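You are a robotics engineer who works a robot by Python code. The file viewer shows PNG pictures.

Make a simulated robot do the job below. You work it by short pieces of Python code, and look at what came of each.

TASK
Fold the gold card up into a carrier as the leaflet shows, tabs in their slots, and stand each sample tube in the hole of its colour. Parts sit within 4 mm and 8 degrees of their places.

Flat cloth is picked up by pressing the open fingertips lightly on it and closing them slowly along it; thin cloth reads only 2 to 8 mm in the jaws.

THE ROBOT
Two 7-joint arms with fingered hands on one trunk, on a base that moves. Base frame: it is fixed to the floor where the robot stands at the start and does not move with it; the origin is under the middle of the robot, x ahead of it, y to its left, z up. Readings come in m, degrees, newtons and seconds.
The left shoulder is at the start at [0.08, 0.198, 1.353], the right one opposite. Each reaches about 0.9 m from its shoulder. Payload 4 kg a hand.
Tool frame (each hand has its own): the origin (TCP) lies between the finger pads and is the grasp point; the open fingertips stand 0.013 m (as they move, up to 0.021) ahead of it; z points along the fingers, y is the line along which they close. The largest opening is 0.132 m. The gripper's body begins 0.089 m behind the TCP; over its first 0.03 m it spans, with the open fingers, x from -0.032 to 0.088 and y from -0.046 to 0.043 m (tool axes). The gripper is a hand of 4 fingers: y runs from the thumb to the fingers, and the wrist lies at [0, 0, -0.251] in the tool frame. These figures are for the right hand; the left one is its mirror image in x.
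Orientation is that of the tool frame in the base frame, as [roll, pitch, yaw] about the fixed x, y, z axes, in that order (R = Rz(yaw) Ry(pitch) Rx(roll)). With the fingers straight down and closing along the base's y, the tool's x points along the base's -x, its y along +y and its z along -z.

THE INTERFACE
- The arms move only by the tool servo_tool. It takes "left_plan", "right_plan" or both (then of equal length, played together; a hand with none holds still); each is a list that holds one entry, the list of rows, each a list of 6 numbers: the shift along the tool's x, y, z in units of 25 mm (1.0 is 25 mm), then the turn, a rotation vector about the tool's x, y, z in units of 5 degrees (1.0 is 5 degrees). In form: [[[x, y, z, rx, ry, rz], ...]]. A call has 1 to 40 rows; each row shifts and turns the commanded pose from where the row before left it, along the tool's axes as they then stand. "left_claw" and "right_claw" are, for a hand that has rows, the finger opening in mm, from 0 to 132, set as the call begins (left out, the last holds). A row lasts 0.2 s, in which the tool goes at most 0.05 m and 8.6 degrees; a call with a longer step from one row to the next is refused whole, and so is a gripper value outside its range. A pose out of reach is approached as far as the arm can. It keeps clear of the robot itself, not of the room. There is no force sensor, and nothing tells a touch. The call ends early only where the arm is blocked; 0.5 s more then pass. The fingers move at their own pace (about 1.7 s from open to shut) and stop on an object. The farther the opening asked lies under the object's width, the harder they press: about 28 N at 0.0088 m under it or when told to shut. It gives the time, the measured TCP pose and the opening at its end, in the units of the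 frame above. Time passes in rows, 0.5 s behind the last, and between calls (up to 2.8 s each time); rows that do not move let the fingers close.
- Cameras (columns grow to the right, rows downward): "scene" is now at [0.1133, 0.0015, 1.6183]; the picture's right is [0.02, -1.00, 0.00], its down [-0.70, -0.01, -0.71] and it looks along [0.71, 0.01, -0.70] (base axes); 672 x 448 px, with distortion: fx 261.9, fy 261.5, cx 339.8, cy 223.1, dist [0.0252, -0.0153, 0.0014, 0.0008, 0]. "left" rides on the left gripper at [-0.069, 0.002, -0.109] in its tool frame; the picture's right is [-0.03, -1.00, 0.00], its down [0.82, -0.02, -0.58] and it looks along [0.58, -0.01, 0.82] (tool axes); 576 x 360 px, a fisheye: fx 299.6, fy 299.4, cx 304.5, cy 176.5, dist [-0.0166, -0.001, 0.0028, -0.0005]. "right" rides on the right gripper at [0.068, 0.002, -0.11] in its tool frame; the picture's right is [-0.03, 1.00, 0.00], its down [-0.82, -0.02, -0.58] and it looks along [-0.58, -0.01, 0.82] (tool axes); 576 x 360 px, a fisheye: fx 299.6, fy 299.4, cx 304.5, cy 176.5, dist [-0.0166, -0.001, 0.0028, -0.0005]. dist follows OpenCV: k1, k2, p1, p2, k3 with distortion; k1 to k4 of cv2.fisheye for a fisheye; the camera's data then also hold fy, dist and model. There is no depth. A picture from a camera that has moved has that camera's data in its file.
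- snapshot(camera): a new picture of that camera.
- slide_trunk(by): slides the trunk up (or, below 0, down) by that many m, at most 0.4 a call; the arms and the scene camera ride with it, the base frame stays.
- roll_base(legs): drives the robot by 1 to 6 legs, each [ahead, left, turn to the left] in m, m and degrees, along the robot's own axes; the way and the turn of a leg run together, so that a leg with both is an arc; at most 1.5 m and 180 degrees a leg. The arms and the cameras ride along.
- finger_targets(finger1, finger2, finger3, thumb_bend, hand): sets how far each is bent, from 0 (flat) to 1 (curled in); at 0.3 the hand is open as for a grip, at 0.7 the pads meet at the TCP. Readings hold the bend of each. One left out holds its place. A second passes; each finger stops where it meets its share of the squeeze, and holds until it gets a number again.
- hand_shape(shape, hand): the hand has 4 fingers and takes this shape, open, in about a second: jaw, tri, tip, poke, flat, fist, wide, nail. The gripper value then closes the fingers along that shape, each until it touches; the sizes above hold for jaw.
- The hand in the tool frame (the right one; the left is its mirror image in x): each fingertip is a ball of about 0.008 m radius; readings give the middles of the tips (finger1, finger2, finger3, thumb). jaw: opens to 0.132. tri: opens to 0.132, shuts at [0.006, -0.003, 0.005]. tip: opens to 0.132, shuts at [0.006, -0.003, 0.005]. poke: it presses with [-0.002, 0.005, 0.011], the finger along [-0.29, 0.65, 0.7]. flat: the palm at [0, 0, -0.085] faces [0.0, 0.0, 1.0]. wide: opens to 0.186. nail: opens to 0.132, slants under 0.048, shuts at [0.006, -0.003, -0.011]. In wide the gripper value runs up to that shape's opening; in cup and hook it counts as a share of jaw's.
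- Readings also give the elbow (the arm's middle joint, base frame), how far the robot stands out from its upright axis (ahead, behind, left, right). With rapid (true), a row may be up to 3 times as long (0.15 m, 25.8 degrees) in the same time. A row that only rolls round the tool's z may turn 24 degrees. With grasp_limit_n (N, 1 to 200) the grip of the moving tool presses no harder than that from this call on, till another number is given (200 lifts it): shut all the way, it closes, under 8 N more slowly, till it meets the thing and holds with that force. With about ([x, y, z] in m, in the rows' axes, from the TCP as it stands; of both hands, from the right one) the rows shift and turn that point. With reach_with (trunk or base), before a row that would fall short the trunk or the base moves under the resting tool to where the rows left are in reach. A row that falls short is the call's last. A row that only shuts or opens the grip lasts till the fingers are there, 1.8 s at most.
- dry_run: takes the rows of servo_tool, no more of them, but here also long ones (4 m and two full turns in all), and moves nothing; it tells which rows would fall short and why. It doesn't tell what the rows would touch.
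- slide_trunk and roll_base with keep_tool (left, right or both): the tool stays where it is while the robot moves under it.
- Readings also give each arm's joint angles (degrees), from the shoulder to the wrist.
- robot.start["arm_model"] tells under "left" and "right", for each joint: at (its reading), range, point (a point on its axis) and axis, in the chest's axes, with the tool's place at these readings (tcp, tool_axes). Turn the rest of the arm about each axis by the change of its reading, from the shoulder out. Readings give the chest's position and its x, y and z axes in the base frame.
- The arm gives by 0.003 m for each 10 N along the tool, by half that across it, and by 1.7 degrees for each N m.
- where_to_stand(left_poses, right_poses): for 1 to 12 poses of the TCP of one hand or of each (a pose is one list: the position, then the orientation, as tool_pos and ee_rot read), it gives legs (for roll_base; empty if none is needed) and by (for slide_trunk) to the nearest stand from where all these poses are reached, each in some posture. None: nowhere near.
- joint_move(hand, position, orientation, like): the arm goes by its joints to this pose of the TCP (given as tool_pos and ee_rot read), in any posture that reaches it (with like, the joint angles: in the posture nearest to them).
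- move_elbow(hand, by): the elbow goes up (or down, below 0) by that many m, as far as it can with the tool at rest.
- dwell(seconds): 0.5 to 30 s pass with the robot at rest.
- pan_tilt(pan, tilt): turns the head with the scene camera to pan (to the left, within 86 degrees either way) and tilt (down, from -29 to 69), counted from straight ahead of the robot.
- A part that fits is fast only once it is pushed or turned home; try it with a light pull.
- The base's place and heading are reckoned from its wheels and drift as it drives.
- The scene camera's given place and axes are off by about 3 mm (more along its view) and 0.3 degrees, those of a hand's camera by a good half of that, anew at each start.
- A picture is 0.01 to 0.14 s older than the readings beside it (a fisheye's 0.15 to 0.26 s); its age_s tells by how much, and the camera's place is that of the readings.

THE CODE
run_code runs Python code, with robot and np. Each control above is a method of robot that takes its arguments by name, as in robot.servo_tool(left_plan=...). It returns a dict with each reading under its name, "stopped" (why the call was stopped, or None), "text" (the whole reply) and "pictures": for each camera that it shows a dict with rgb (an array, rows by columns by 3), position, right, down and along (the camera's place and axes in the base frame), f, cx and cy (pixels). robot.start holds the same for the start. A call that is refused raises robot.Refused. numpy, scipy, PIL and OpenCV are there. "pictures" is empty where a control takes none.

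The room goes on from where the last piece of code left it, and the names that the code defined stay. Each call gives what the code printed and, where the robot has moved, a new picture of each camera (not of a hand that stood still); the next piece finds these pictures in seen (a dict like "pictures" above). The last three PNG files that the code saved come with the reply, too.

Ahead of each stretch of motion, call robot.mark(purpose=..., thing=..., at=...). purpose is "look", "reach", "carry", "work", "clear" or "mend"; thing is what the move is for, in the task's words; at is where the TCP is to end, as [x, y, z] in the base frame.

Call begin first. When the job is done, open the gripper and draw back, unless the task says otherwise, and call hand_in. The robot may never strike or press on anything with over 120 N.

Request:
begin()

```text
The code runs in /workdir/runs/start0.
time_s: 0.0
left_tool_pos: [0.3698, 0.1189, 0.9595]
left_ee_rot: [-180.0, 0.0, 180.0]
left_width: 0.1318
left_shape: jaw
left_bend: [0.3, 0.3, 0.3, 0.3]
left_fingertips: [[-0.0173, 0.0736, 0.0053], [0.0183, 0.0747, 0.005], [0.0175, -0.0741, 0.0049], [-0.0183, -0.0737, 0.0052]]
left_joint angles: [-15.3, -44.2, 78.9, 80.5, 114.7, 154.0, -140.0]
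left_elbow: [0.0874, 0.1935, 1.1146]
right_tool_pos: [0.3671, -0.1258, 1.0069]
right_ee_rot: [179.9, 0.0, -180.0]
right_width: 0.132
right_shape: jaw
right_bend: [0.3, 0.3, 0.3, 0.3]
right_fingertips: [[0.0179, 0.0737, 0.0054], [-0.0182, 0.0738, 0.005], [-0.0181, -0.0734, 0.005], [0.0177, -0.0734, 0.0051]]
right_joint angles: [-13.8, -51.1, 93.1, 76.0, 105.8, 163.9, 29.6]
right_elbow: [0.0907, -0.1929, 1.1467]
trunk travel left (down, up): [-0.763, 0.077]
robot x, y, heading: [-0.0017, 0.0003, 0.3]
stands out: [0.465, 0.275, 0.295, 0.294]
chest position: [0.0016, 0.0007, 1.3544]
chest axes: [[1.0, 0.0, -0.001], [0.0, 1.0, 0.0], [0.001, 0.0, 1.0]]
head pan, tilt: [1.1, 44.3]
at 0 s; pictures: scene, right, left
```

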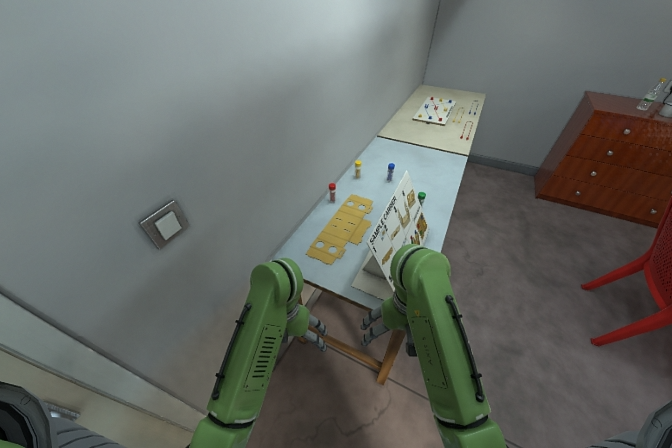

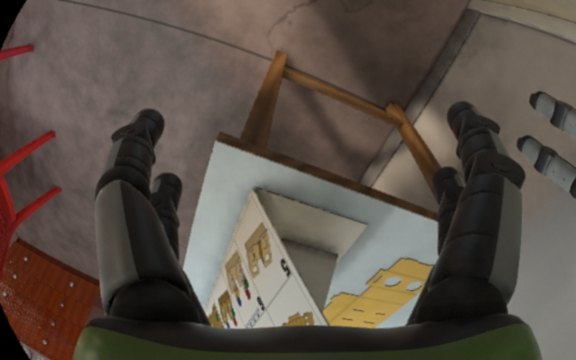

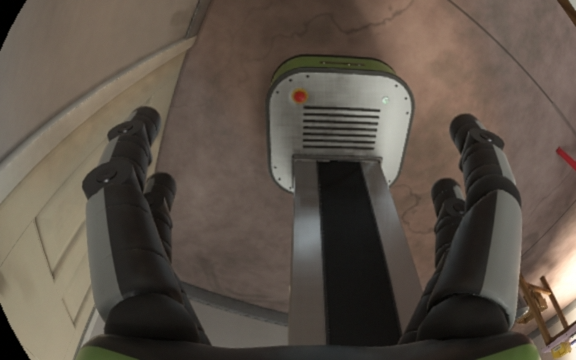

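```python
import numpy as np, cv2, json
from PIL import Image
st=robot.start
print(st.keys())
for k,v in st.items():
    if k not in('pictures','text'): print(k, v)
for c,p in st['pictures'].items():
    print(c,{k:v for k,v in p.items() if k!='rgb'})
im=st['pictures']['scene']['rgb']
def crop(im,x0,y0,x1,y1,s,name):
    a=cv2.resize(im[y0:y1,x0:x1],None,fx=s,fy=s,interpolation=cv2.INTER_CUBIC)
    Image.fromarray(a).save(name)
crop(im,270,130,490,320,6,'a.png')
```

```text
dict_keys(['stopped', 'text', 'time_s', 'left_tool_pos', 'left_ee_rot', 'left_width', 'left_shape', 'left_bend', 'left_fingertips', 'left_joint angles', 'left_elbow', 'right_tool_pos', 'right_ee_rot', 'right_width', 'right_shape', 'right_bend', 'right_fingertips', 'right_joint angles', 'right_elbow', 'trunk travel left (down, up)', 'robot x, y, heading', 'stands out', 'chest position', 'chest axes', 'head pan, tilt', 'pictures', 'arm_model'])
stopped None
time_s 0.0
left_tool_pos [0.3698, 0.1189, 0.9595]
left_ee_rot [-180.0, 0.0, 180.0]
left_width 0.1318
left_shape jaw
left_bend [0.3, 0.3, 0.3, 0.3]
left_fingertips [[-0.0173, 0.0736, 0.0053], [0.0183, 0.0747, 0.005], [0.0175, -0.0741, 0.0049], [-0.0183, -0.0737, 0.0052]]
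left_joint angles [-15.3, -44.2, 78.9, 80.5, 114.7, 154.0, -140.0]
left_elbow [0.0874, 0.1935, 1.1146]
right_tool_pos [0.3671, -0.1258, 1.0069]
right_ee_rot [179.9, 0.0, -180.0]
right_width 0.132
right_shape jaw
right_bend [0.3, 0.3, 0.3, 0.3]
right_fingertips [[0.0179, 0.0737, 0.0054], [-0.0182, 0.0738, 0.005], [-0.0181, -0.0734, 0.005], [0.0177, -0.0734, 0.0051]]
right_joint angles [-13.8, -51.1, 93.1, 76.0, 105.8, 163.9, 29.6]
right_elbow [0.0907, -0.1929, 1.1467]
trunk travel left (down, up) [-0.763, 0.077]
robot x, y, heading [-0.0017, 0.0003, 0.3]
stands out [0.465, 0.275, 0.295, 0.294]
chest position [0.0016, 0.0007, 1.3544]
chest axes [[1.0, 0.0, -0.001], [0.0, 1.0, 0.0], [0.001, 0.0, 1.0]]
head pan, tilt [1.1, 44.3]
arm_model {'left': {'at': [-15.26, -44.23, 78.85, 80.47, 114.74, 154.04, -140.0], 'range': [[-107.0, 107.0], [-66.0, 124.0], [-26.0, 95.0], [2.0, 147.0], [-164.0, 164.0], [-164.0, 164.0], [-172.0, 172.0]], 'point': [[0.0786, 0.1976, 0.1003], [0.0787, 0.1976, 0.0002], [-0.0342, 0.2284, -0.1202], [0.0866, 0.1955, -0.2378], [0.1866, 0.1682, -0.229], [0.3678, 0.1187, -0.1408], [0.3679, 0.1187, -0.2108]], 'axis': [[-0.001, 0.0, 1.0], [-0.2632, -0.9647, -0.0002], [-0.2632, -0.9647, -0.0002], [-0.2632, -0.9647, -0.0002], [-0.8732, 0.2383, -0.425], [-0.6639, 0.5567, 0.4994], [-0.0011, 0.0001, 1.0]], 'slides': [False, False, False, False, False, False, False], 'tcp': [0.3681, 0.1187, -0.3921], 'tool_axes': [[-1.0, 0.0, -0.0011], [0.0, 1.0, -0.0001], [0.0011, -0.0001, -1.0]]}, 'right': {'at': [-13.83, -51.09, 93.11, 76.03, 105.82, 163.87, 29.65], 'range': [[-107.0, 107.0], [-66.0, 124.0], [-26.0, 95.0], [2.0, 147.0], [-164.0, 164.0], [-164.0, 164.0], [-172.0, 172.0]], 'point': [[0.0786, -0.1975, 0.1003], [0.0787, -0.1975, 0.0002], [-0.0481, -0.2287, -0.1054],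 [0.0872, -0.1955, -0.2059], [0.1873, -0.1708, -0.1917], [0.365, -0.1271, -0.094], [0.3651, -0.1271, -0.164]], 'axis': [[0.001, 0.0, -1.0], [0.239, -0.971, 0.0003], [0.239, -0.971, 0.0003], [0.239, -0.971, 0.0003], [0.8565, 0.2109, 0.471], [0.7531, 0.4283, -0.4994], [0.0011, 0.0, -1.0]], 'slides': [False, False, False, False, False, False, False], 'tcp': [0.3653, -0.1271, -0.3453], 'tool_axes': [[-1.0, 0.0, -0.0011], [0.0, 1.0, 0.0], [0.0011, 0.0, -1.0]]}}
scene {'position': array([1.1330e-01, 1.5000e-03, 1.6183e+00]), 'right': array([ 0.0189, -0.9998,  0.    ]), 'down': array([-0.6993, -0.0132, -0.7147]), 'along': array([ 0.7146,  0.0135, -0.6994]), 'f': 261.9, 'cx': 339.8, 'cy': 223.1, 'fy': 261.5, 'dist': array([ 0.0252, -0.0153,  0.0014,  0.0008,  0.    ]), 'model': 'radial', 'age_s': 0.133}
right {'position': array([ 0.2991, -0.1241,  1.1165]), 'right': array([2.640e-02, 9.997e-01, 3.000e-04]), 'down': array([ 0.8167, -0.0217,  0.5766]), 'along': array([ 0.5764, -0.0149, -0.817 ]), 'f': 299.6, 'cx': 304.5, 'cy': 176.5, 'fy': 299.4, 'dist': array([-0.0166, -0.001 ,  0.0028, -0.0005]), 'model': 'fisheye', 'age_s': 0.183}
left {'position': array([0.4379, 0.1208, 1.0697]), 'right': array([ 0.0273, -0.9996,  0.0014]), 'down': array([-0.8159, -0.0215,  0.5779]), 'along': array([-0.5776, -0.0169, -0.8162]), 'f': 299.6, 'cx': 304.5, 'cy': 176.5, 'fy': 299.4, 'dist': array([-0.0166, -0.001 ,  0.0028, -0.0005]), 'model': 'fisheye', 'age_s': 0.224}
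at 0 s; pictures: a.png
```

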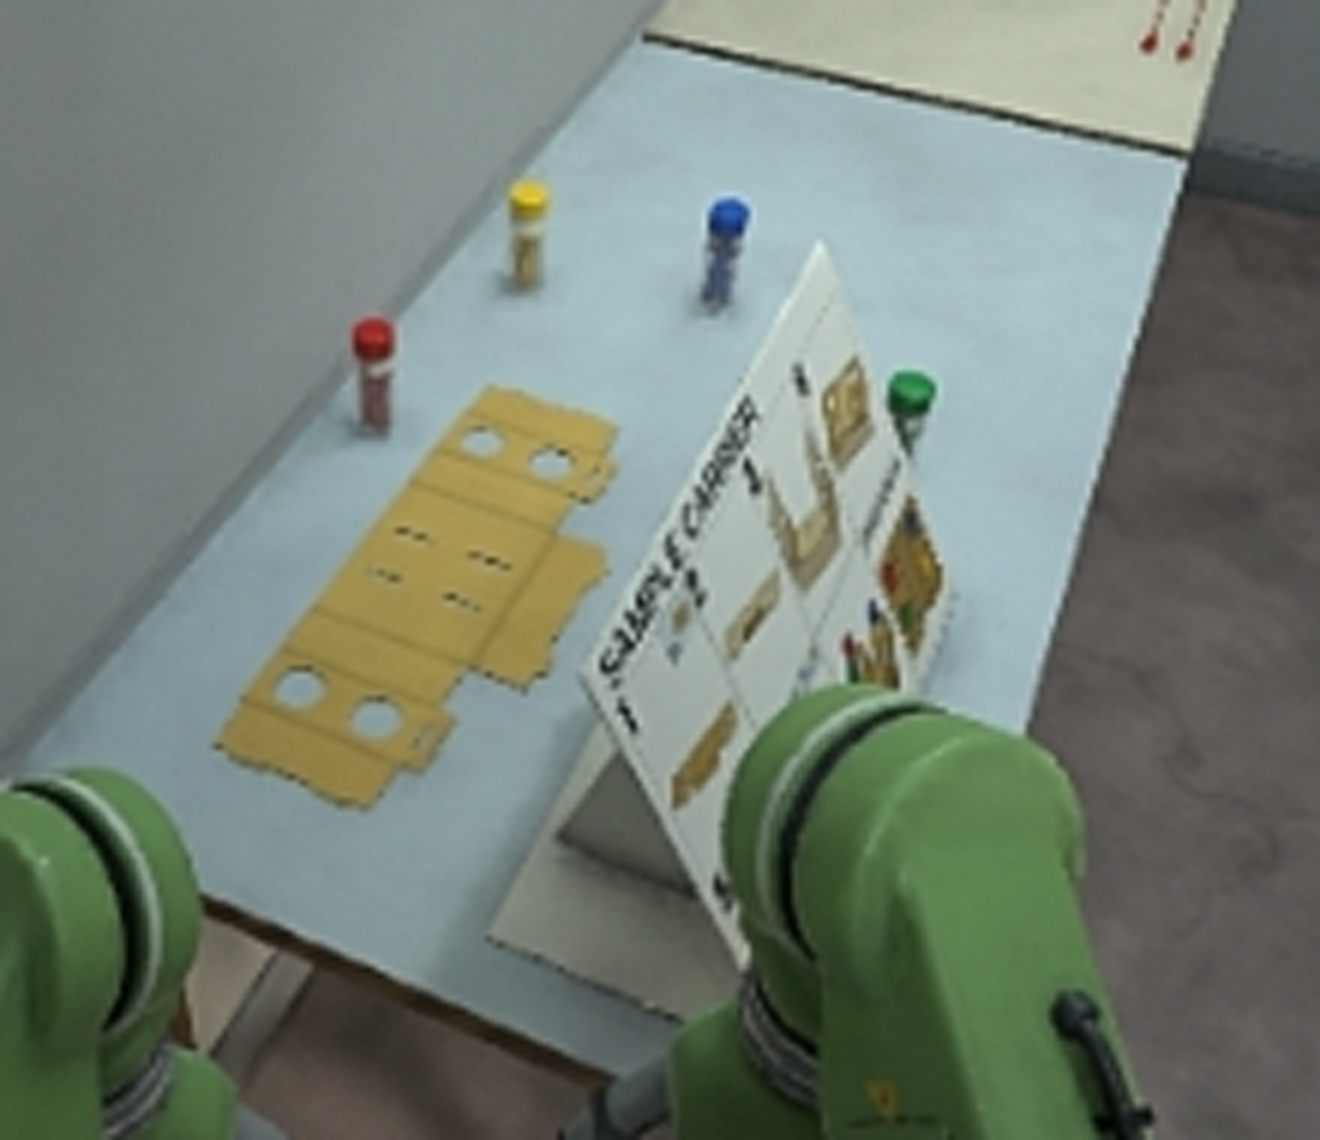

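```python
from scipy.spatial.transform import Rotation as Rot
from scipy.optimize import least_squares
def Kof(p): return np.array([[p['f'],0,p['cx']],[0,p['fy'],p['cy']],[0,0,1.]])
def Rof(p):
    R=np.array([p['right'],p['down'],p['along']],float)
    u,s,vt=np.linalg.svd(R); return u@vt
def ray(p,uv):
    uv=np.array(uv,float).reshape(-1,1,2)
    if p['model']=='fisheye':
        x=(uv[:,0,0]-p['cx'])/p['f']; y=(uv[:,0,1]-p['cy'])/p['fy']
        td=np.hypot(x,y); k=p['dist']; t=td.copy()
        for _ in range(20):
            t=t-(t*(1+k[0]*t**2+k[1]*t**4+k[2]*t**6+k[3]*t**8)-td)/(1+3*k[0]*t**2+5*k[1]*t**4+7*k[2]*t**6+9*k[3]*t**8)
        s=np.sin(t)/np.maximum(td,1e-9)
        d=np.c_[x*s,y*s,np.cos(t)]
    else:
        n=cv2.undistortPointsIter(uv,Kof(p),np.array(p['dist'],float),None,None,(cv2.TERM_CRITERIA_COUNT,50,0))[:,0]
        d=np.c_[n,np.ones(len(n))]; d/=np.linalg.norm(d,axis=1)[:,None]
    return d@Rof(p)
def proj(p,P):
    P=np.array(P,float).reshape(-1,3)
    c=(P-p['position'])@Rof(p).T
    k=p['dist']
    if p['model']=='fisheye':
        r=np.hypot(c[:,0],c[:,1]); t=np.arctan2(r,c[:,2])
        td=t*(1+k[0]*t**2+k[1]*t**4+k[2]*t**6+k[3]*t**8)
        s=td/np.maximum(r,1e-9)
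        return np.c_[p['f']*c[:,0]*s+p['cx'],p['fy']*c[:,1]*s+p['cy']]
    x=c[:,0]/c[:,2];y=c[:,1]/c[:,2];r2=x*x+y*y
    g=1+k[0]*r2+k[1]*r2**2+k[4]*r2**3
    xd=x*g+2*k[2]*x*y+k[3]*(r2+2*x*x); yd=y*g+k[2]*(r2+2*y*y)+2*k[3]*x*y
    return np.c_[p['f']*xd+p['cx'],p['fy']*yd+p['cy']]
def onz(p,uv,z):
    d=ray(p,uv); t=(z-p['position'][2])/d[:,2]
    return p['position']+d*t[:,None]
def tri(obs):
    A=np.zeros((3,3));b=np.zeros(3)
    for p,uv in obs:
        d=ray(p,uv)[0];M=np.eye(3)-np.outer(d,d);A+=M;b+=M@p['position']
    X=np.linalg.solve(A,b)
    return X,[np.round(proj(p,X)[0]-uv,1) for p,uv in obs]
np.set_printoptions(precision=4,suppress=True,linewidth=160)
P0=st['pictures']
crop(P0['right']['rgb'],150,100,470,340,4,'b.png')
crop(P0['scene']['rgb'],240,200,480,400,5,'a.png')
```

```text
at 0 s; pictures: b.png, a.png
```

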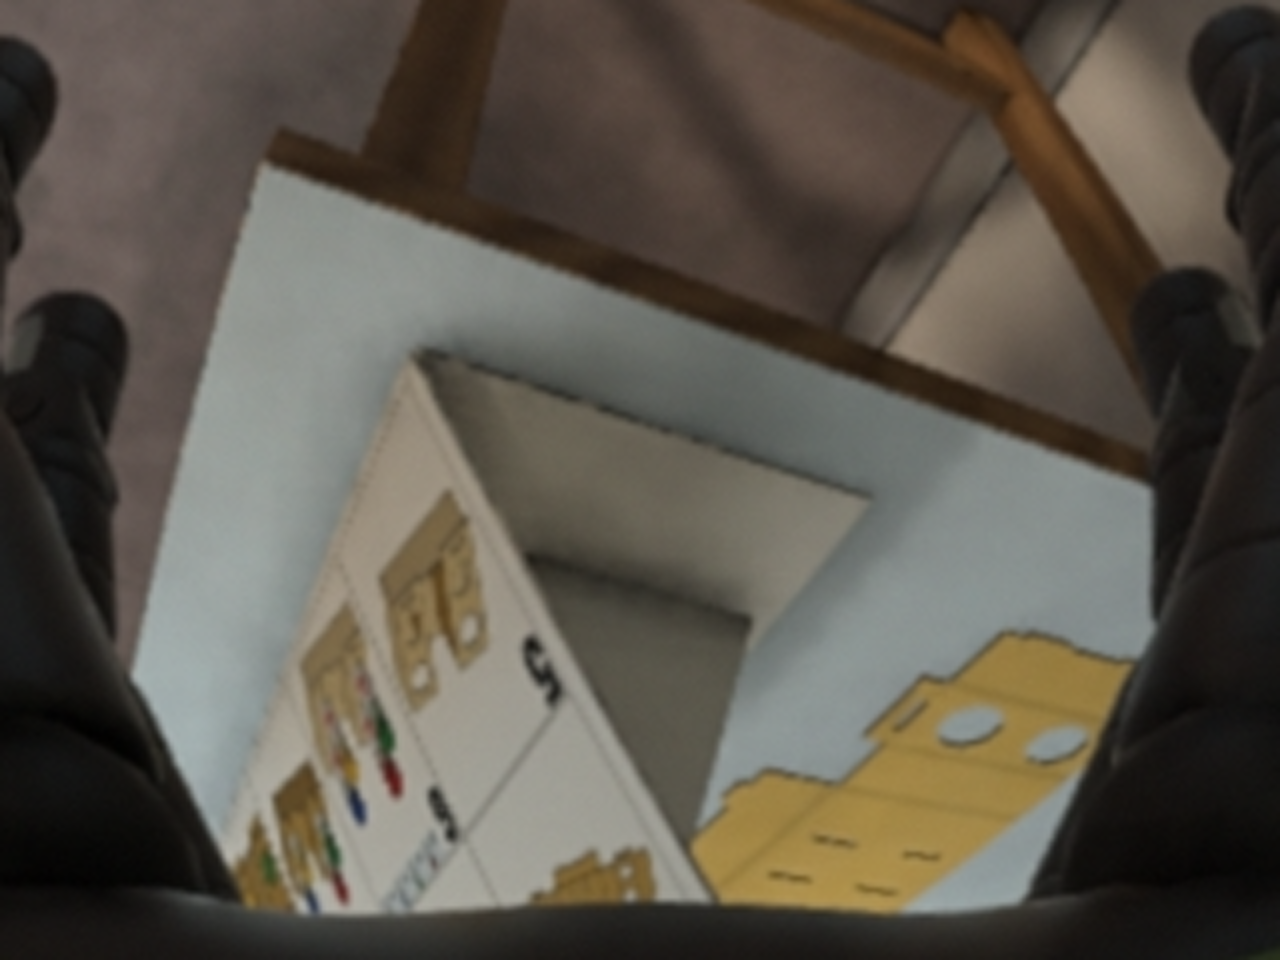

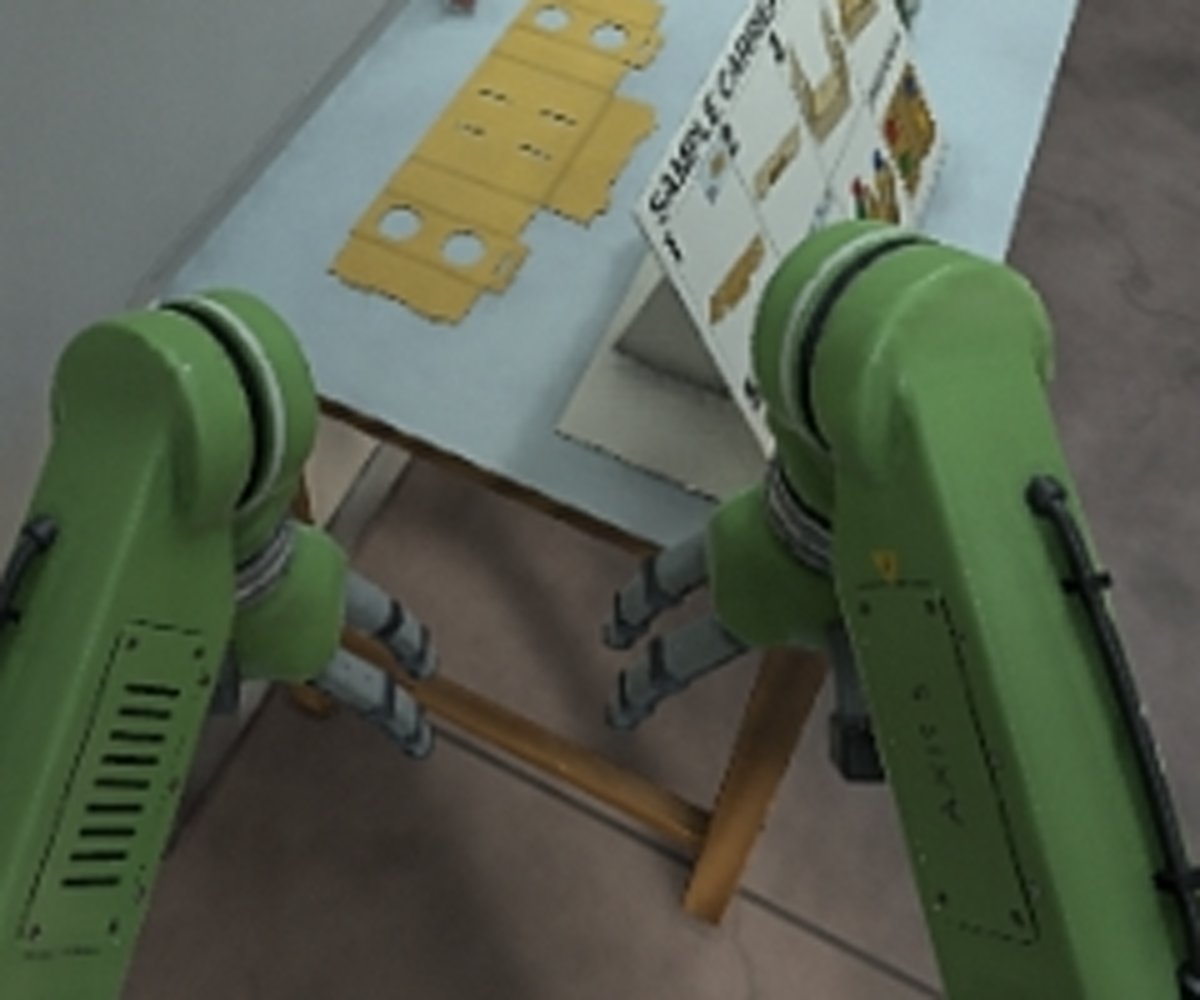

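```python
S=P0['scene'];Rr=P0['right']
def cs(x,y,x0,y0,s): return np.array([x0+(x+.5)/s-.5,y0+(y+.5)/s-.5])
for a,b in [((463,248),(970,725)),((399,222),(1056,743)),((555,432),(873,494)),((616,347),(752,619)),((450,323),(1005,633))]:
    print(tri([(S,cs(*a,240,200,5)),(Rr,cs(*b,150,100,4))]))
z=0.75
X,_=tri([(S,cs(463,248,240,200,5)),(Rr,cs(970,725,150,100,4))]); z=X[2]
print('corner',onz(Rr,cs(265,162,150,100,4),z))
for n,uv in dict(farL=(377,136.5),farR=(468,156),nearL=(272,257),edge=(441,252),t2R=(486,94),t2L=(423,84),red=(332,201),yel=(357.5,178),blue=(389.5,181),card1=(306,254),card2=(352,194),card3=(373,201),card4=(330,264)).items():
    print(n,onz(S,uv,z))
for n,uv in dict(chair1=(583,289),chair2=(594,343),drawer=(535,196),drawer2=(660,228),leg=(381,383),leg2=(303,341),wall=(470,163)).items():
    print(n,onz(S,uv,0))
```

```text
(array([0.8285, 0.0483, 0.7615]), [array([-0.2,  0.2]), array([-0.5,  0.4])])
(array([0.8565, 0.1049, 0.7613]), [array([-0.3,  0.3]), array([-0.5,  0.5])])
(array([ 0.6516, -0.0275,  0.7597]), [array([-0.3,  0.4]), array([-0.7,  0.8])])
(array([ 0.729 , -0.076 ,  0.7611]), [array([-0.5,  0.3]), array([-1. ,  0.7])])
(array([0.7556, 0.0548, 0.7557]), [array([ 0., -0.]), array([ 0.1, -0.1])])
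corner [[ 0.4848 -0.2514  0.7615]]
farL [[ 1.868  -0.2274  0.7615]]
farR [[ 1.6092 -0.7764  0.7615]]
nearL [[0.7835 0.2939 0.7615]]
edge [[ 0.8239 -0.4087  0.7615]]
t2R [[ 2.7344 -1.3066  0.7615]]
t2L [[ 3.0218 -0.7848  0.7615]]
red [[1.15   0.061  0.7615]]
yel [[ 1.3572 -0.0754  0.7615]]
blue [[ 1.3311 -0.2533  0.7615]]
card1 [[0.8016 0.1555 0.7615]]
card2 [[ 1.2098 -0.0422  0.7615]]
card3 [[ 1.1539 -0.1487  0.7615]]
card4 [[0.7521 0.0531 0.7615]]
chair1 [[ 1.1449 -1.6715  0.    ]]
chair2 [[ 0.7733 -1.5036  0.    ]]
drawer [[ 2.185  -1.8673  0.    ]]
drawer2 [[ 1.765  -2.7306  0.    ]]
leg [[ 0.5341 -0.2129  0.    ]]
leg2 [[0.7462 0.2355 0.    ]]
wall [[ 2.7826 -1.4395  0.    ]]
at 0 s; pictures: none, as the robot has not moved
```

```python
robot.mark(purpose="look",thing="floor in front of the table",at=[0.367,-0.126,1.007])
r=robot.pan_tilt(pan=-60,tilt=50)
print(r['text'])
```

```text
time_s: 1.7
left_tool_pos: [0.3696, 0.1187, 0.9595]
left_ee_rot: [-180.0, -0.1, 180.0]
left_width: 0.1318
left_shape: jaw
left_bend: [0.3, 0.3, 0.3, 0.3]
left_fingertips: [[-0.0173, 0.0736, 0.0053], [0.0183, 0.0747, 0.005], [0.0175, -0.0741, 0.0049], [-0.0183, -0.0737, 0.0052]]
left_joint angles: [-15.3, -44.3, 78.9, 80.4, 114.7, 154.1, -140.0]
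left_elbow: [0.0876, 0.1964, 1.1141]
right_tool_pos: [0.367, -0.126, 1.0069]
right_ee_rot: [179.9, -0.1, -180.0]
right_width: 0.132
right_shape: jaw
right_bend: [0.3, 0.3, 0.3, 0.3]
right_fingertips: [[0.0179, 0.0737, 0.0054], [-0.0182, 0.0738, 0.005], [-0.0181, -0.0734, 0.005], [0.0177, -0.0734, 0.0051]]
right_joint angles: [-13.8, -51.1, 93.2, 75.9, 105.8, 163.9, 29.6]
right_elbow: [0.085, -0.1931, 1.1503]
trunk travel left (down, up): [-0.763, 0.077]
robot x, y, heading: [-0.0017, 0.0003, 0.3]
stands out: [0.465, 0.275, 0.295, 0.294]
chest position: [0.0016, 0.0006, 1.3544]
chest axes: [[1.0, 0.0, -0.001], [0.0, 1.0, 0.0], [0.001, 0.0, 1.0]]
head pan, tilt: [-60.0, 50.0]
at 2 s; pictures: scene
```

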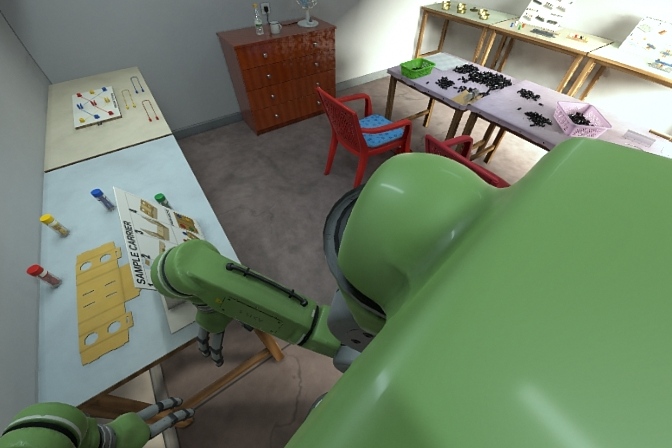

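```python
S2=seen['scene']
print({k:v for k,v in S2.items() if k!='rgb'})
crop(S2['rgb'],290,60,560,220,5,'a.png')
crop(S2['rgb'],10,150,290,400,5,'b.png')
print(onz(S2,[(327,174),(357,186),(407,160)],0))
print(onz(S2,[(317,87),(355,114)],0.8))
print(onz(S2,[(426,137),(505,183)],0.8))
```

```text
{'position': array([ 0.07  , -0.0668,  1.6104]), 'right': array([-0.8664, -0.4994,  0.0008]), 'down': array([-0.3831,  0.6635, -0.6426]), 'along': array([ 0.3204, -0.5571, -0.7662]), 'f': 261.9, 'cx': 339.8, 'cy': 223.1, 'fy': 261.5, 'dist': array([ 0.0252, -0.0153,  0.0014,  0.0008,  0.    ]), 'model': 'radial', 'age_s': 0.109}
[[ 1.1543 -1.7063 -0.    ]
 [ 0.8284 -1.6987  0.    ]
 [ 0.5733 -2.2923  0.    ]]
[[ 1.1826 -1.6725  0.8   ]
 [ 0.7686 -1.4679  0.8   ]]
[[ 0.307  -1.4369  0.8   ]
 [-0.1276 -1.245   0.8   ]]
at 2 s; pictures: a.png, b.png
```

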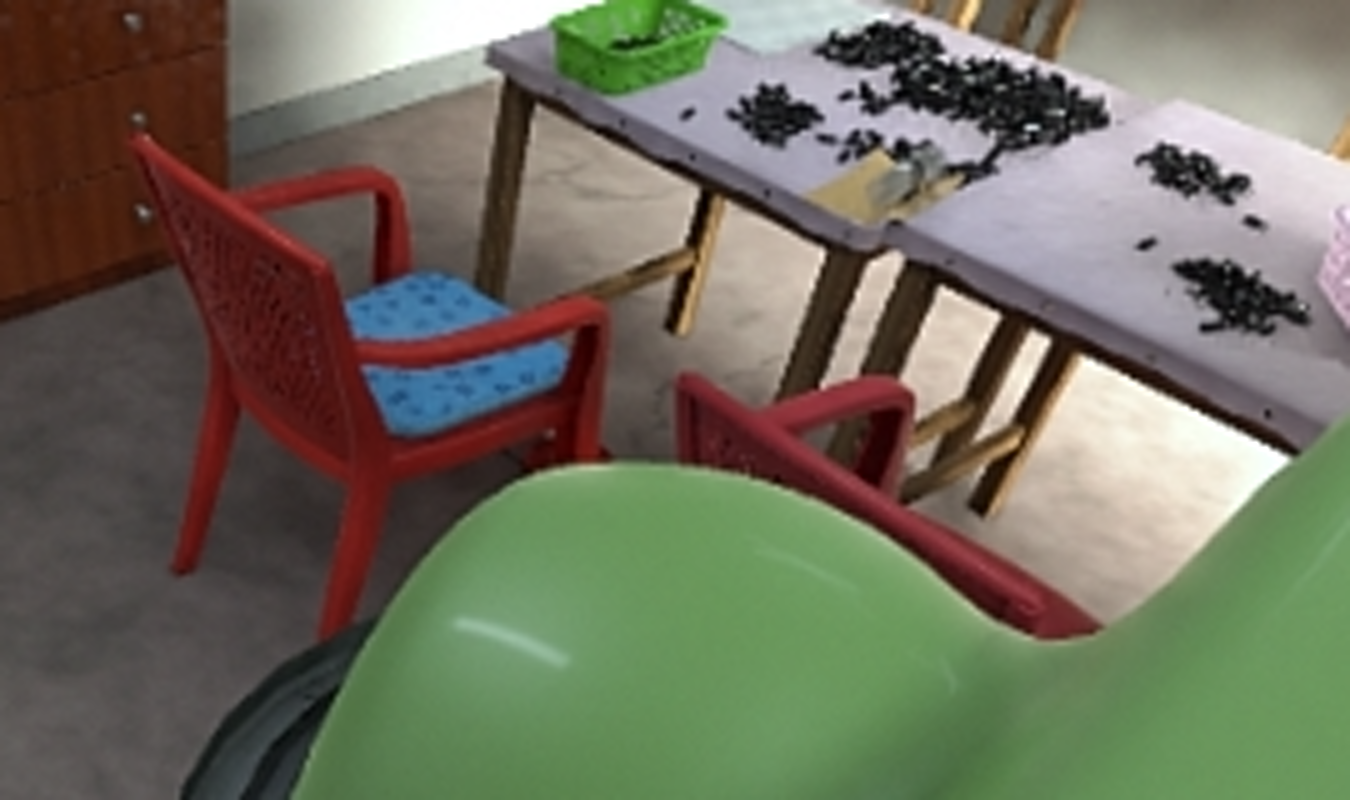

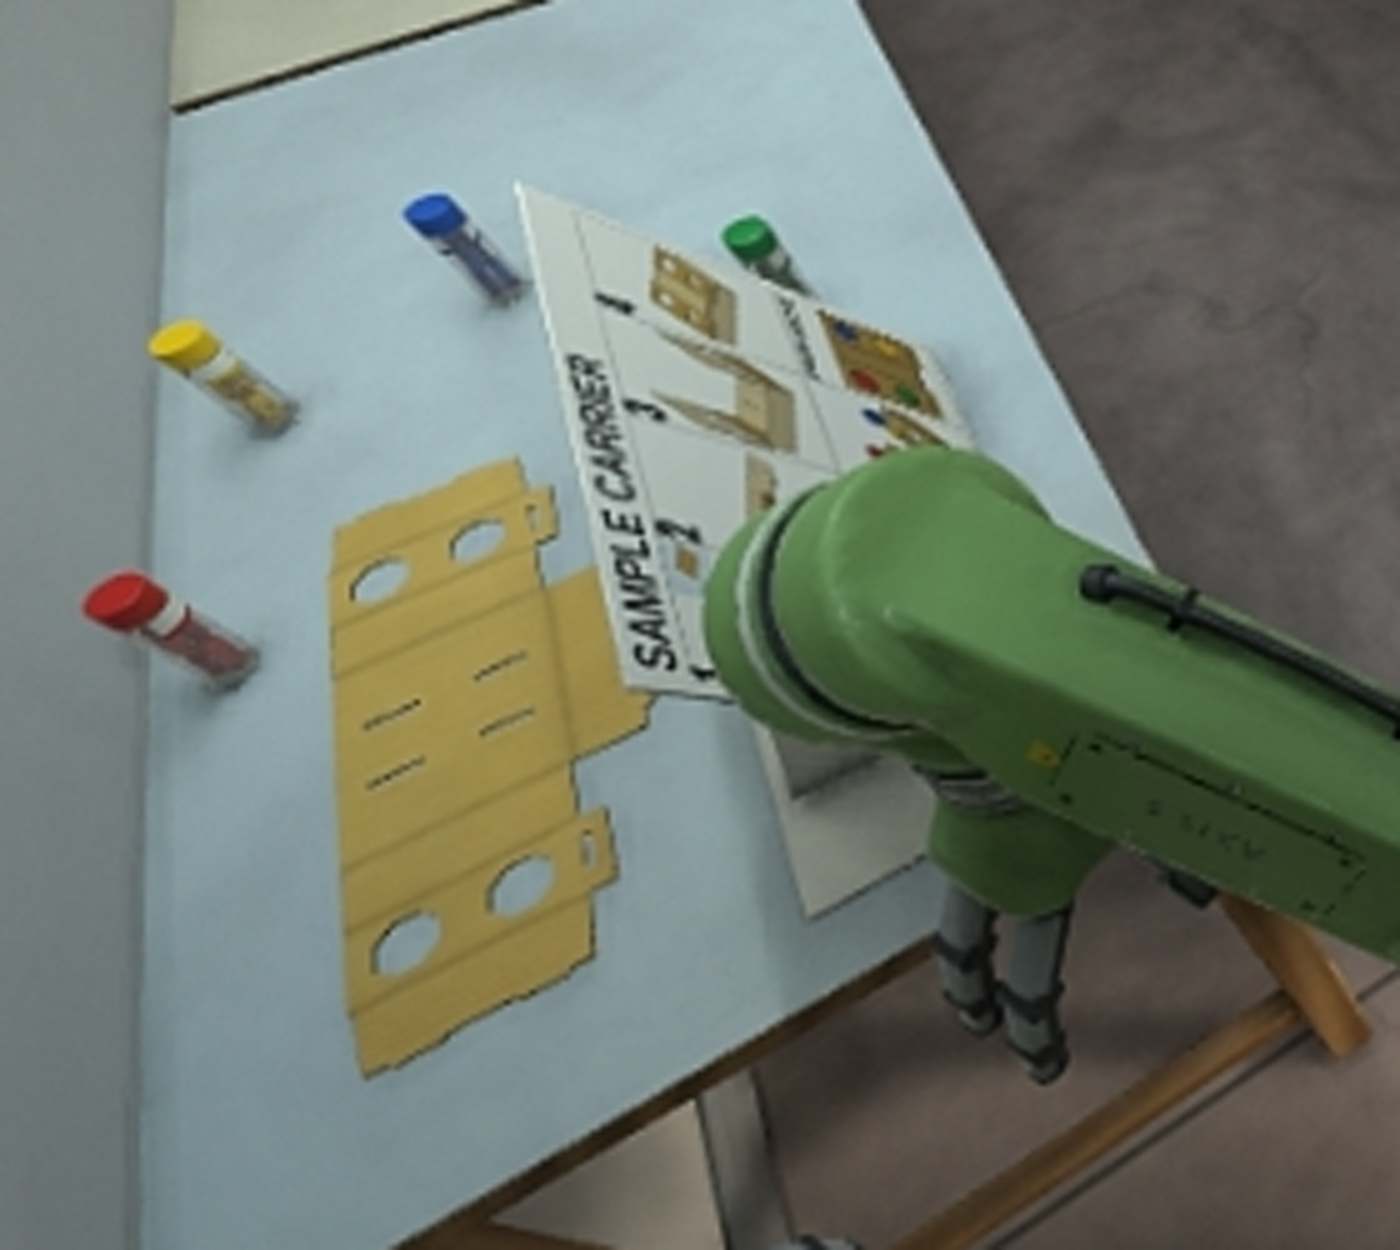

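```python
TA=np.radians(-25.0); TO=np.array([0.485,-0.251])
U=np.array([np.cos(TA),np.sin(TA)]);V=np.array([-np.sin(TA),np.cos(TA)])
def t2b(u,v): return TO+u*U+v*V
def b2t(P):
    P=np.array(P,float); Q=P.copy(); d=P[...,:2]-TO
    Q[...,0]=d@U;Q[...,1]=d@V; return Q
def leg(a,b):
    th=np.radians(b[2]-a[2]); h=np.radians(a[2])
    d=np.array([[np.cos(h),np.sin(h)],[-np.sin(h),np.cos(h)]])@(np.array(b[:2])-np.array(a[:2]))
    if abs(th)>1e-6:
        Vm=np.array([[np.sin(th),-(1-np.cos(th))],[1-np.cos(th),np.sin(th)]])/th
        d=np.linalg.solve(Vm,d)
    return [float(d[0]),float(d[1]),float(np.degrees(th))]
a=r['robot x, y, heading']
b=[*t2b(-0.40,-0.47),35]; c=[*t2b(0.26,-0.50),65]
legs=[leg(a,b),leg(b,c)]
print(legs)
robot.mark(purpose="look",thing="leaflet",at=[*t2b(0.386,-0.133),1.007])
r=robot.roll_base(legs=legs)
print(r['stopped'],r['robot x, y, heading'])
r=robot.pan_tilt(pan=0,tilt=48)
print(r['text'])
```

```text
[[-0.22851761585628266, -0.46885185478359503, 34.7], [0.14347613744773308, -0.6527060686274976, 29.999999999999996]]
None [0.5073, -0.8086, 63.9]
time_s: 10.1
left_tool_pos: [0.5636, -0.4271, 0.9606]
left_ee_rot: [-180.0, 0.0, -116.3]
left_width: 0.1318
left_shape: jaw
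left_bend: [0.3, 0.3, 0.3, 0.3]
left_fingertips: [[-0.0173, 0.0736, 0.0053], [0.0183, 0.0747, 0.005], [0.0175, -0.0741, 0.0049], [-0.0183, -0.0737, 0.0052]]
left_joint angles: [-15.3, -44.3, 78.9, 80.4, 114.7, 154.1, -140.0]
left_elbow: [0.3736, -0.6468, 1.1144]
right_tool_pos: [0.7841, -0.5392, 1.0071]
right_ee_rot: [180.0, 0.0, -116.3]
right_width: 0.132
right_shape: jaw
right_bend: [0.3, 0.3, 0.3, 0.3]
right_fingertips: [[0.0179, 0.0737, 0.0054], [-0.0182, 0.0738, 0.005], [-0.0181, -0.0734, 0.005], [0.0177, -0.0734, 0.0051]]
right_joint angles: [-13.8, -51.1, 93.2, 75.9, 105.8, 163.9, 29.6]
right_elbow: [0.7206, -0.8173, 1.1479]
trunk travel left (down, up): [-0.763, 0.077]
robot x, y, heading: [0.5074, -0.8086, 63.9]
stands out: [0.465, 0.275, 0.295, 0.294]
chest position: [0.5086, -0.8104, 1.3537]
chest axes: [[0.4428, 0.8966, -0.001], [-0.8966, 0.4428, 0.0001], [0.0005, 0.0008, 1.0]]
head pan, tilt: [0.0, 47.9]
at 10 s; pictures: scene, right, left
```

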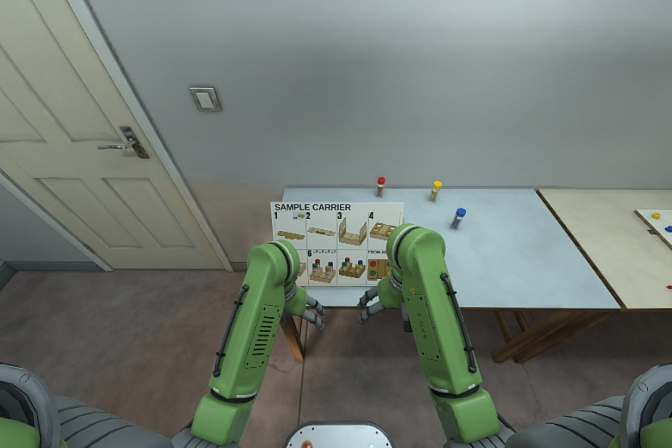

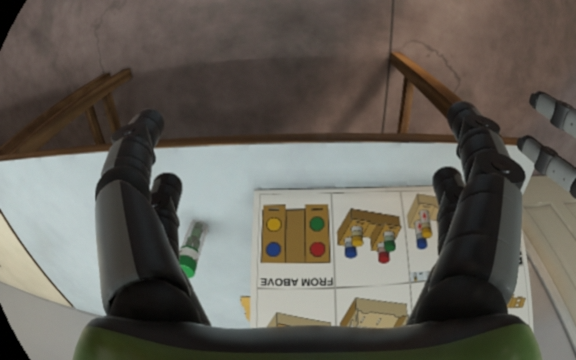

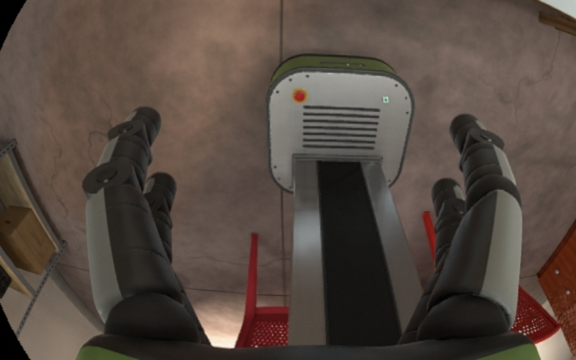

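```python
S3=seen['scene'];R3=seen['right']
crop(S3['rgb'],262,195,412,295,9,'a.png')
a=R3['rgb'][::-1,::-1].copy()
crop(a,40,20,340,190,5,'b.png')
print(b2t(onz(S3,[(271,287),(285,187),(535,188),(620,309),(330,308)],0.76)))
print(b2t(onz(R3,[(253,189),(400,186),(200,142),(400,140),(199,226)],0.76)))
print(tri([(S3,(270.5,202.5)),(S,(366.3,243))]),tri([(S3,(404,203)),(S,(406.3,169.6))]))
```

```text
[[ 0.0235  0.0773  0.76  ]
 [ 0.0087  0.6301  0.76  ]
 [ 1.2452  0.5926  0.76  ]
 [ 1.2087 -0.0287  0.76  ]
 [ 0.2351 -0.0062  0.76  ]]
[[ 0.4805  0.0694  0.76  ]
 [ 0.2548  0.0748  0.76  ]
 [ 0.5456 -0.0165  0.76  ]
 [ 0.2656 -0.0061  0.76  ]
 [ 0.5914  0.1475  0.76  ]]
(array([ 0.6279, -0.0671,  1.0339]), [array([-0. ,  0.1]), array([-0. , -0.1])]) (array([ 1.0187, -0.2504,  1.0308]), [array([ 0.7, -1.7]), array([0.5, 1.4])])
at 10 s; pictures: a.png, b.png
```

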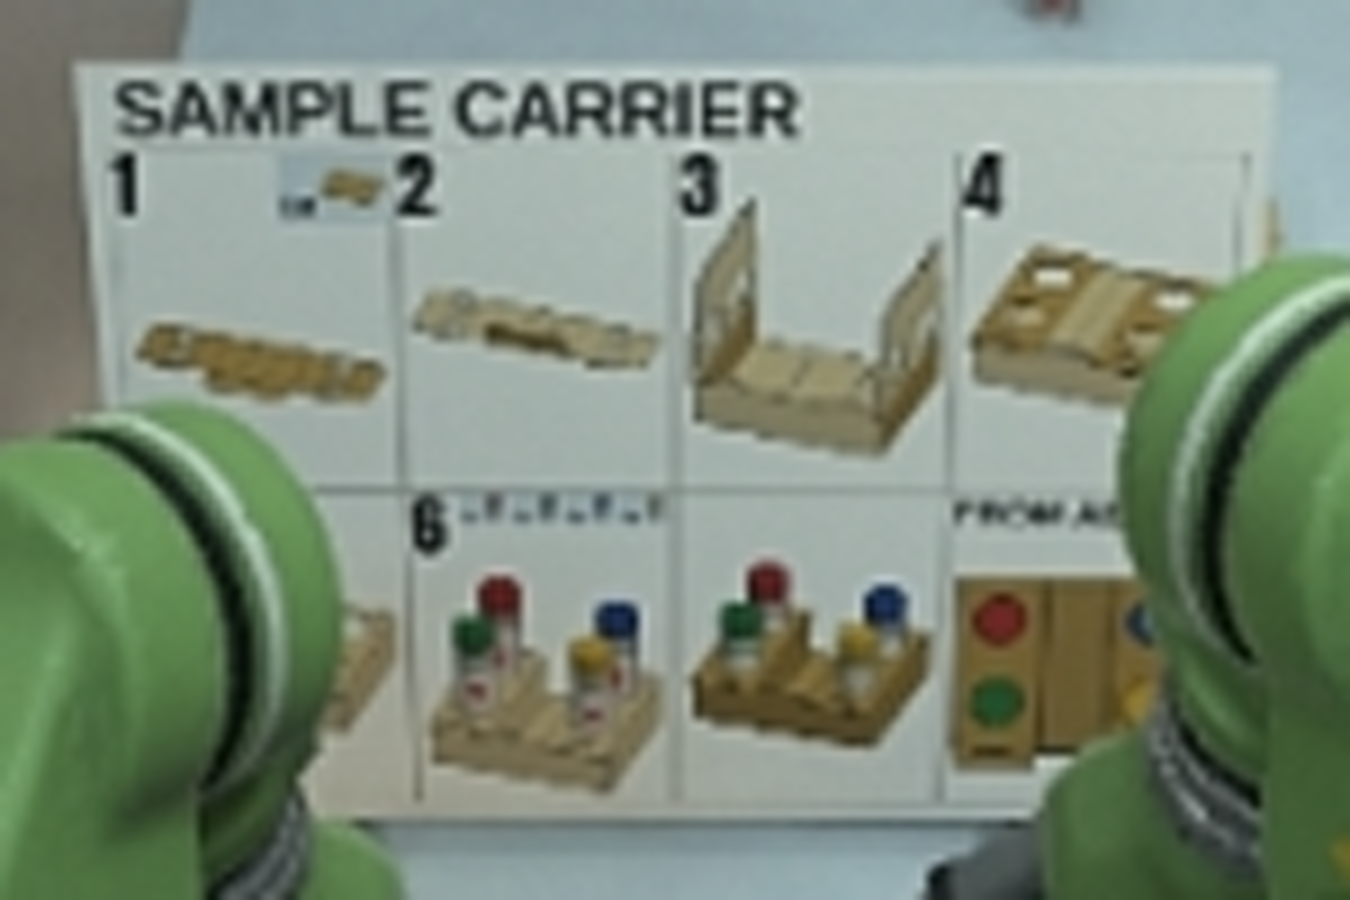

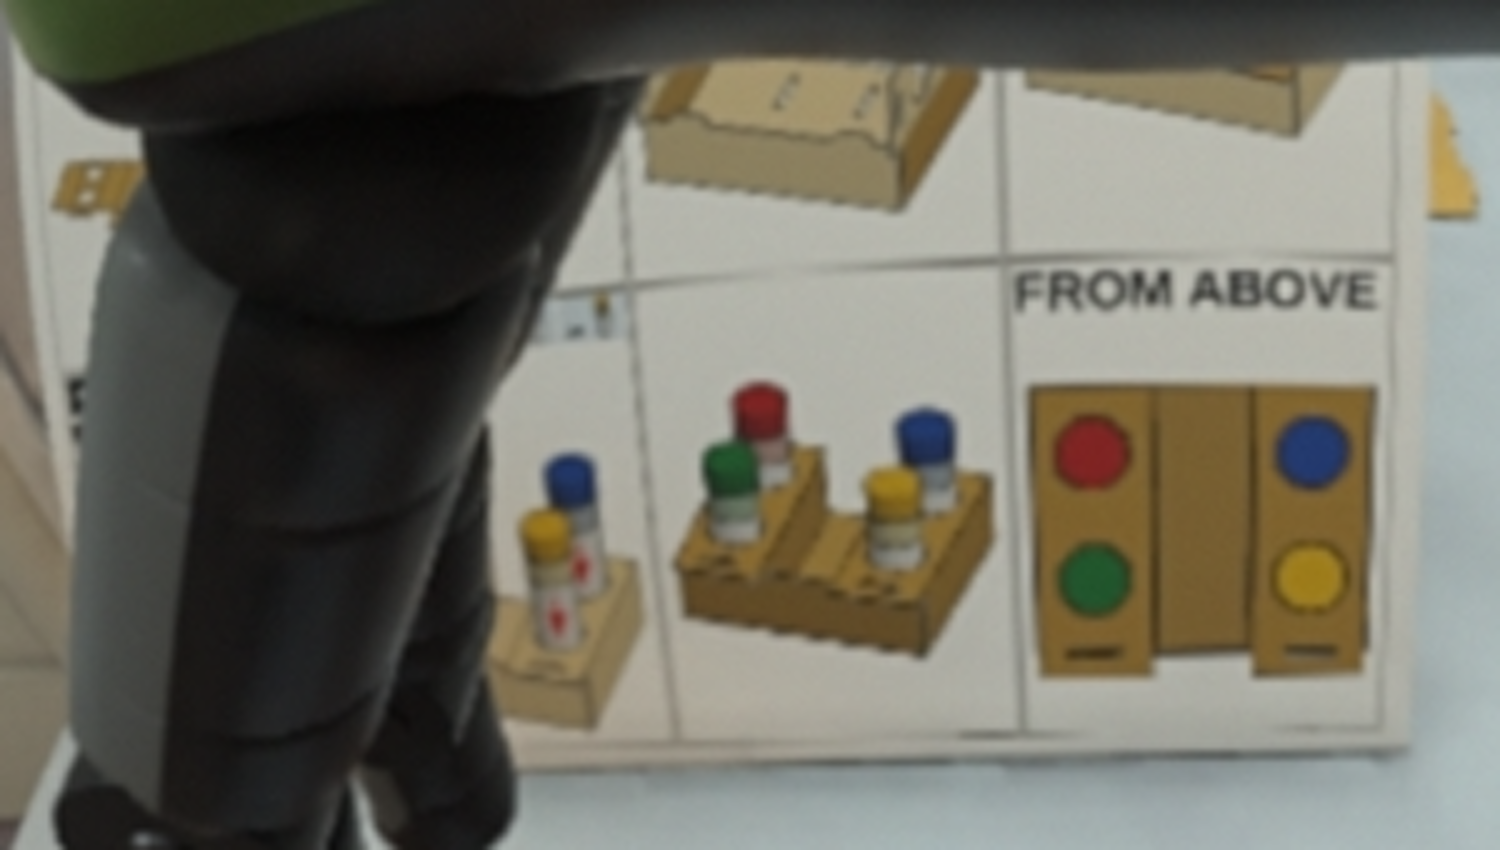

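```python
def rect(p,O,ex,ey,xr,yr,res=0.0004):
    xs=np.arange(xr[0],xr[1],res); ys=np.arange(yr[1],yr[0],-res)
    X,Y=np.meshgrid(xs,ys)
    P=np.array(O)+X[...,None]*np.array(ex)+Y[...,None]*np.array(ey)
    uv=proj(p,P.reshape(-1,3)).reshape(*X.shape,2).astype(np.float32)
    return cv2.remap(p['rgb'],uv[...,0],uv[...,1],cv2.INTER_CUBIC)
def ticks(a,xr,yr,res,step=0.02):
    a=a.copy()
    for x in np.arange(np.ceil(xr[0]/step)*step,xr[1],step):
        c=int(round((x-xr[0])/res)); cv2.line(a,(c,0),(c,10),(255,0,0),1); cv2.putText(a,'%d'%round(x*1000),(c-12,22),0,0.35,(255,0,0),1)
    for y in np.arange(np.ceil(yr[0]/step)*step,yr[1],step):
        c=int(round((yr[1]-y)/res)); cv2.line(a,(0,c),(10,c),(255,0,0),1); cv2.putText(a,'%d'%round(y*1000),(12,c+4),0,0.35,(255,0,0),1)
    return a
U3=np.r_[U,0];V3=np.r_[V,0]
xr=(0.08,0.62);yr=(0.28,0.54)
ims=[ticks(rect(p,[*TO,0.7615],U3,V3,xr,yr),xr,yr,0.0004) for p in (S,S2)]
Image.fromarray(np.vstack(ims)).save('a.png')
Image.fromarray(ticks(rect(Rr,[*TO,0.7615],U3,V3,xr,yr),xr,yr,0.0004)).save('b.png')
```

```text
at 10 s; pictures: a.png, b.png
```

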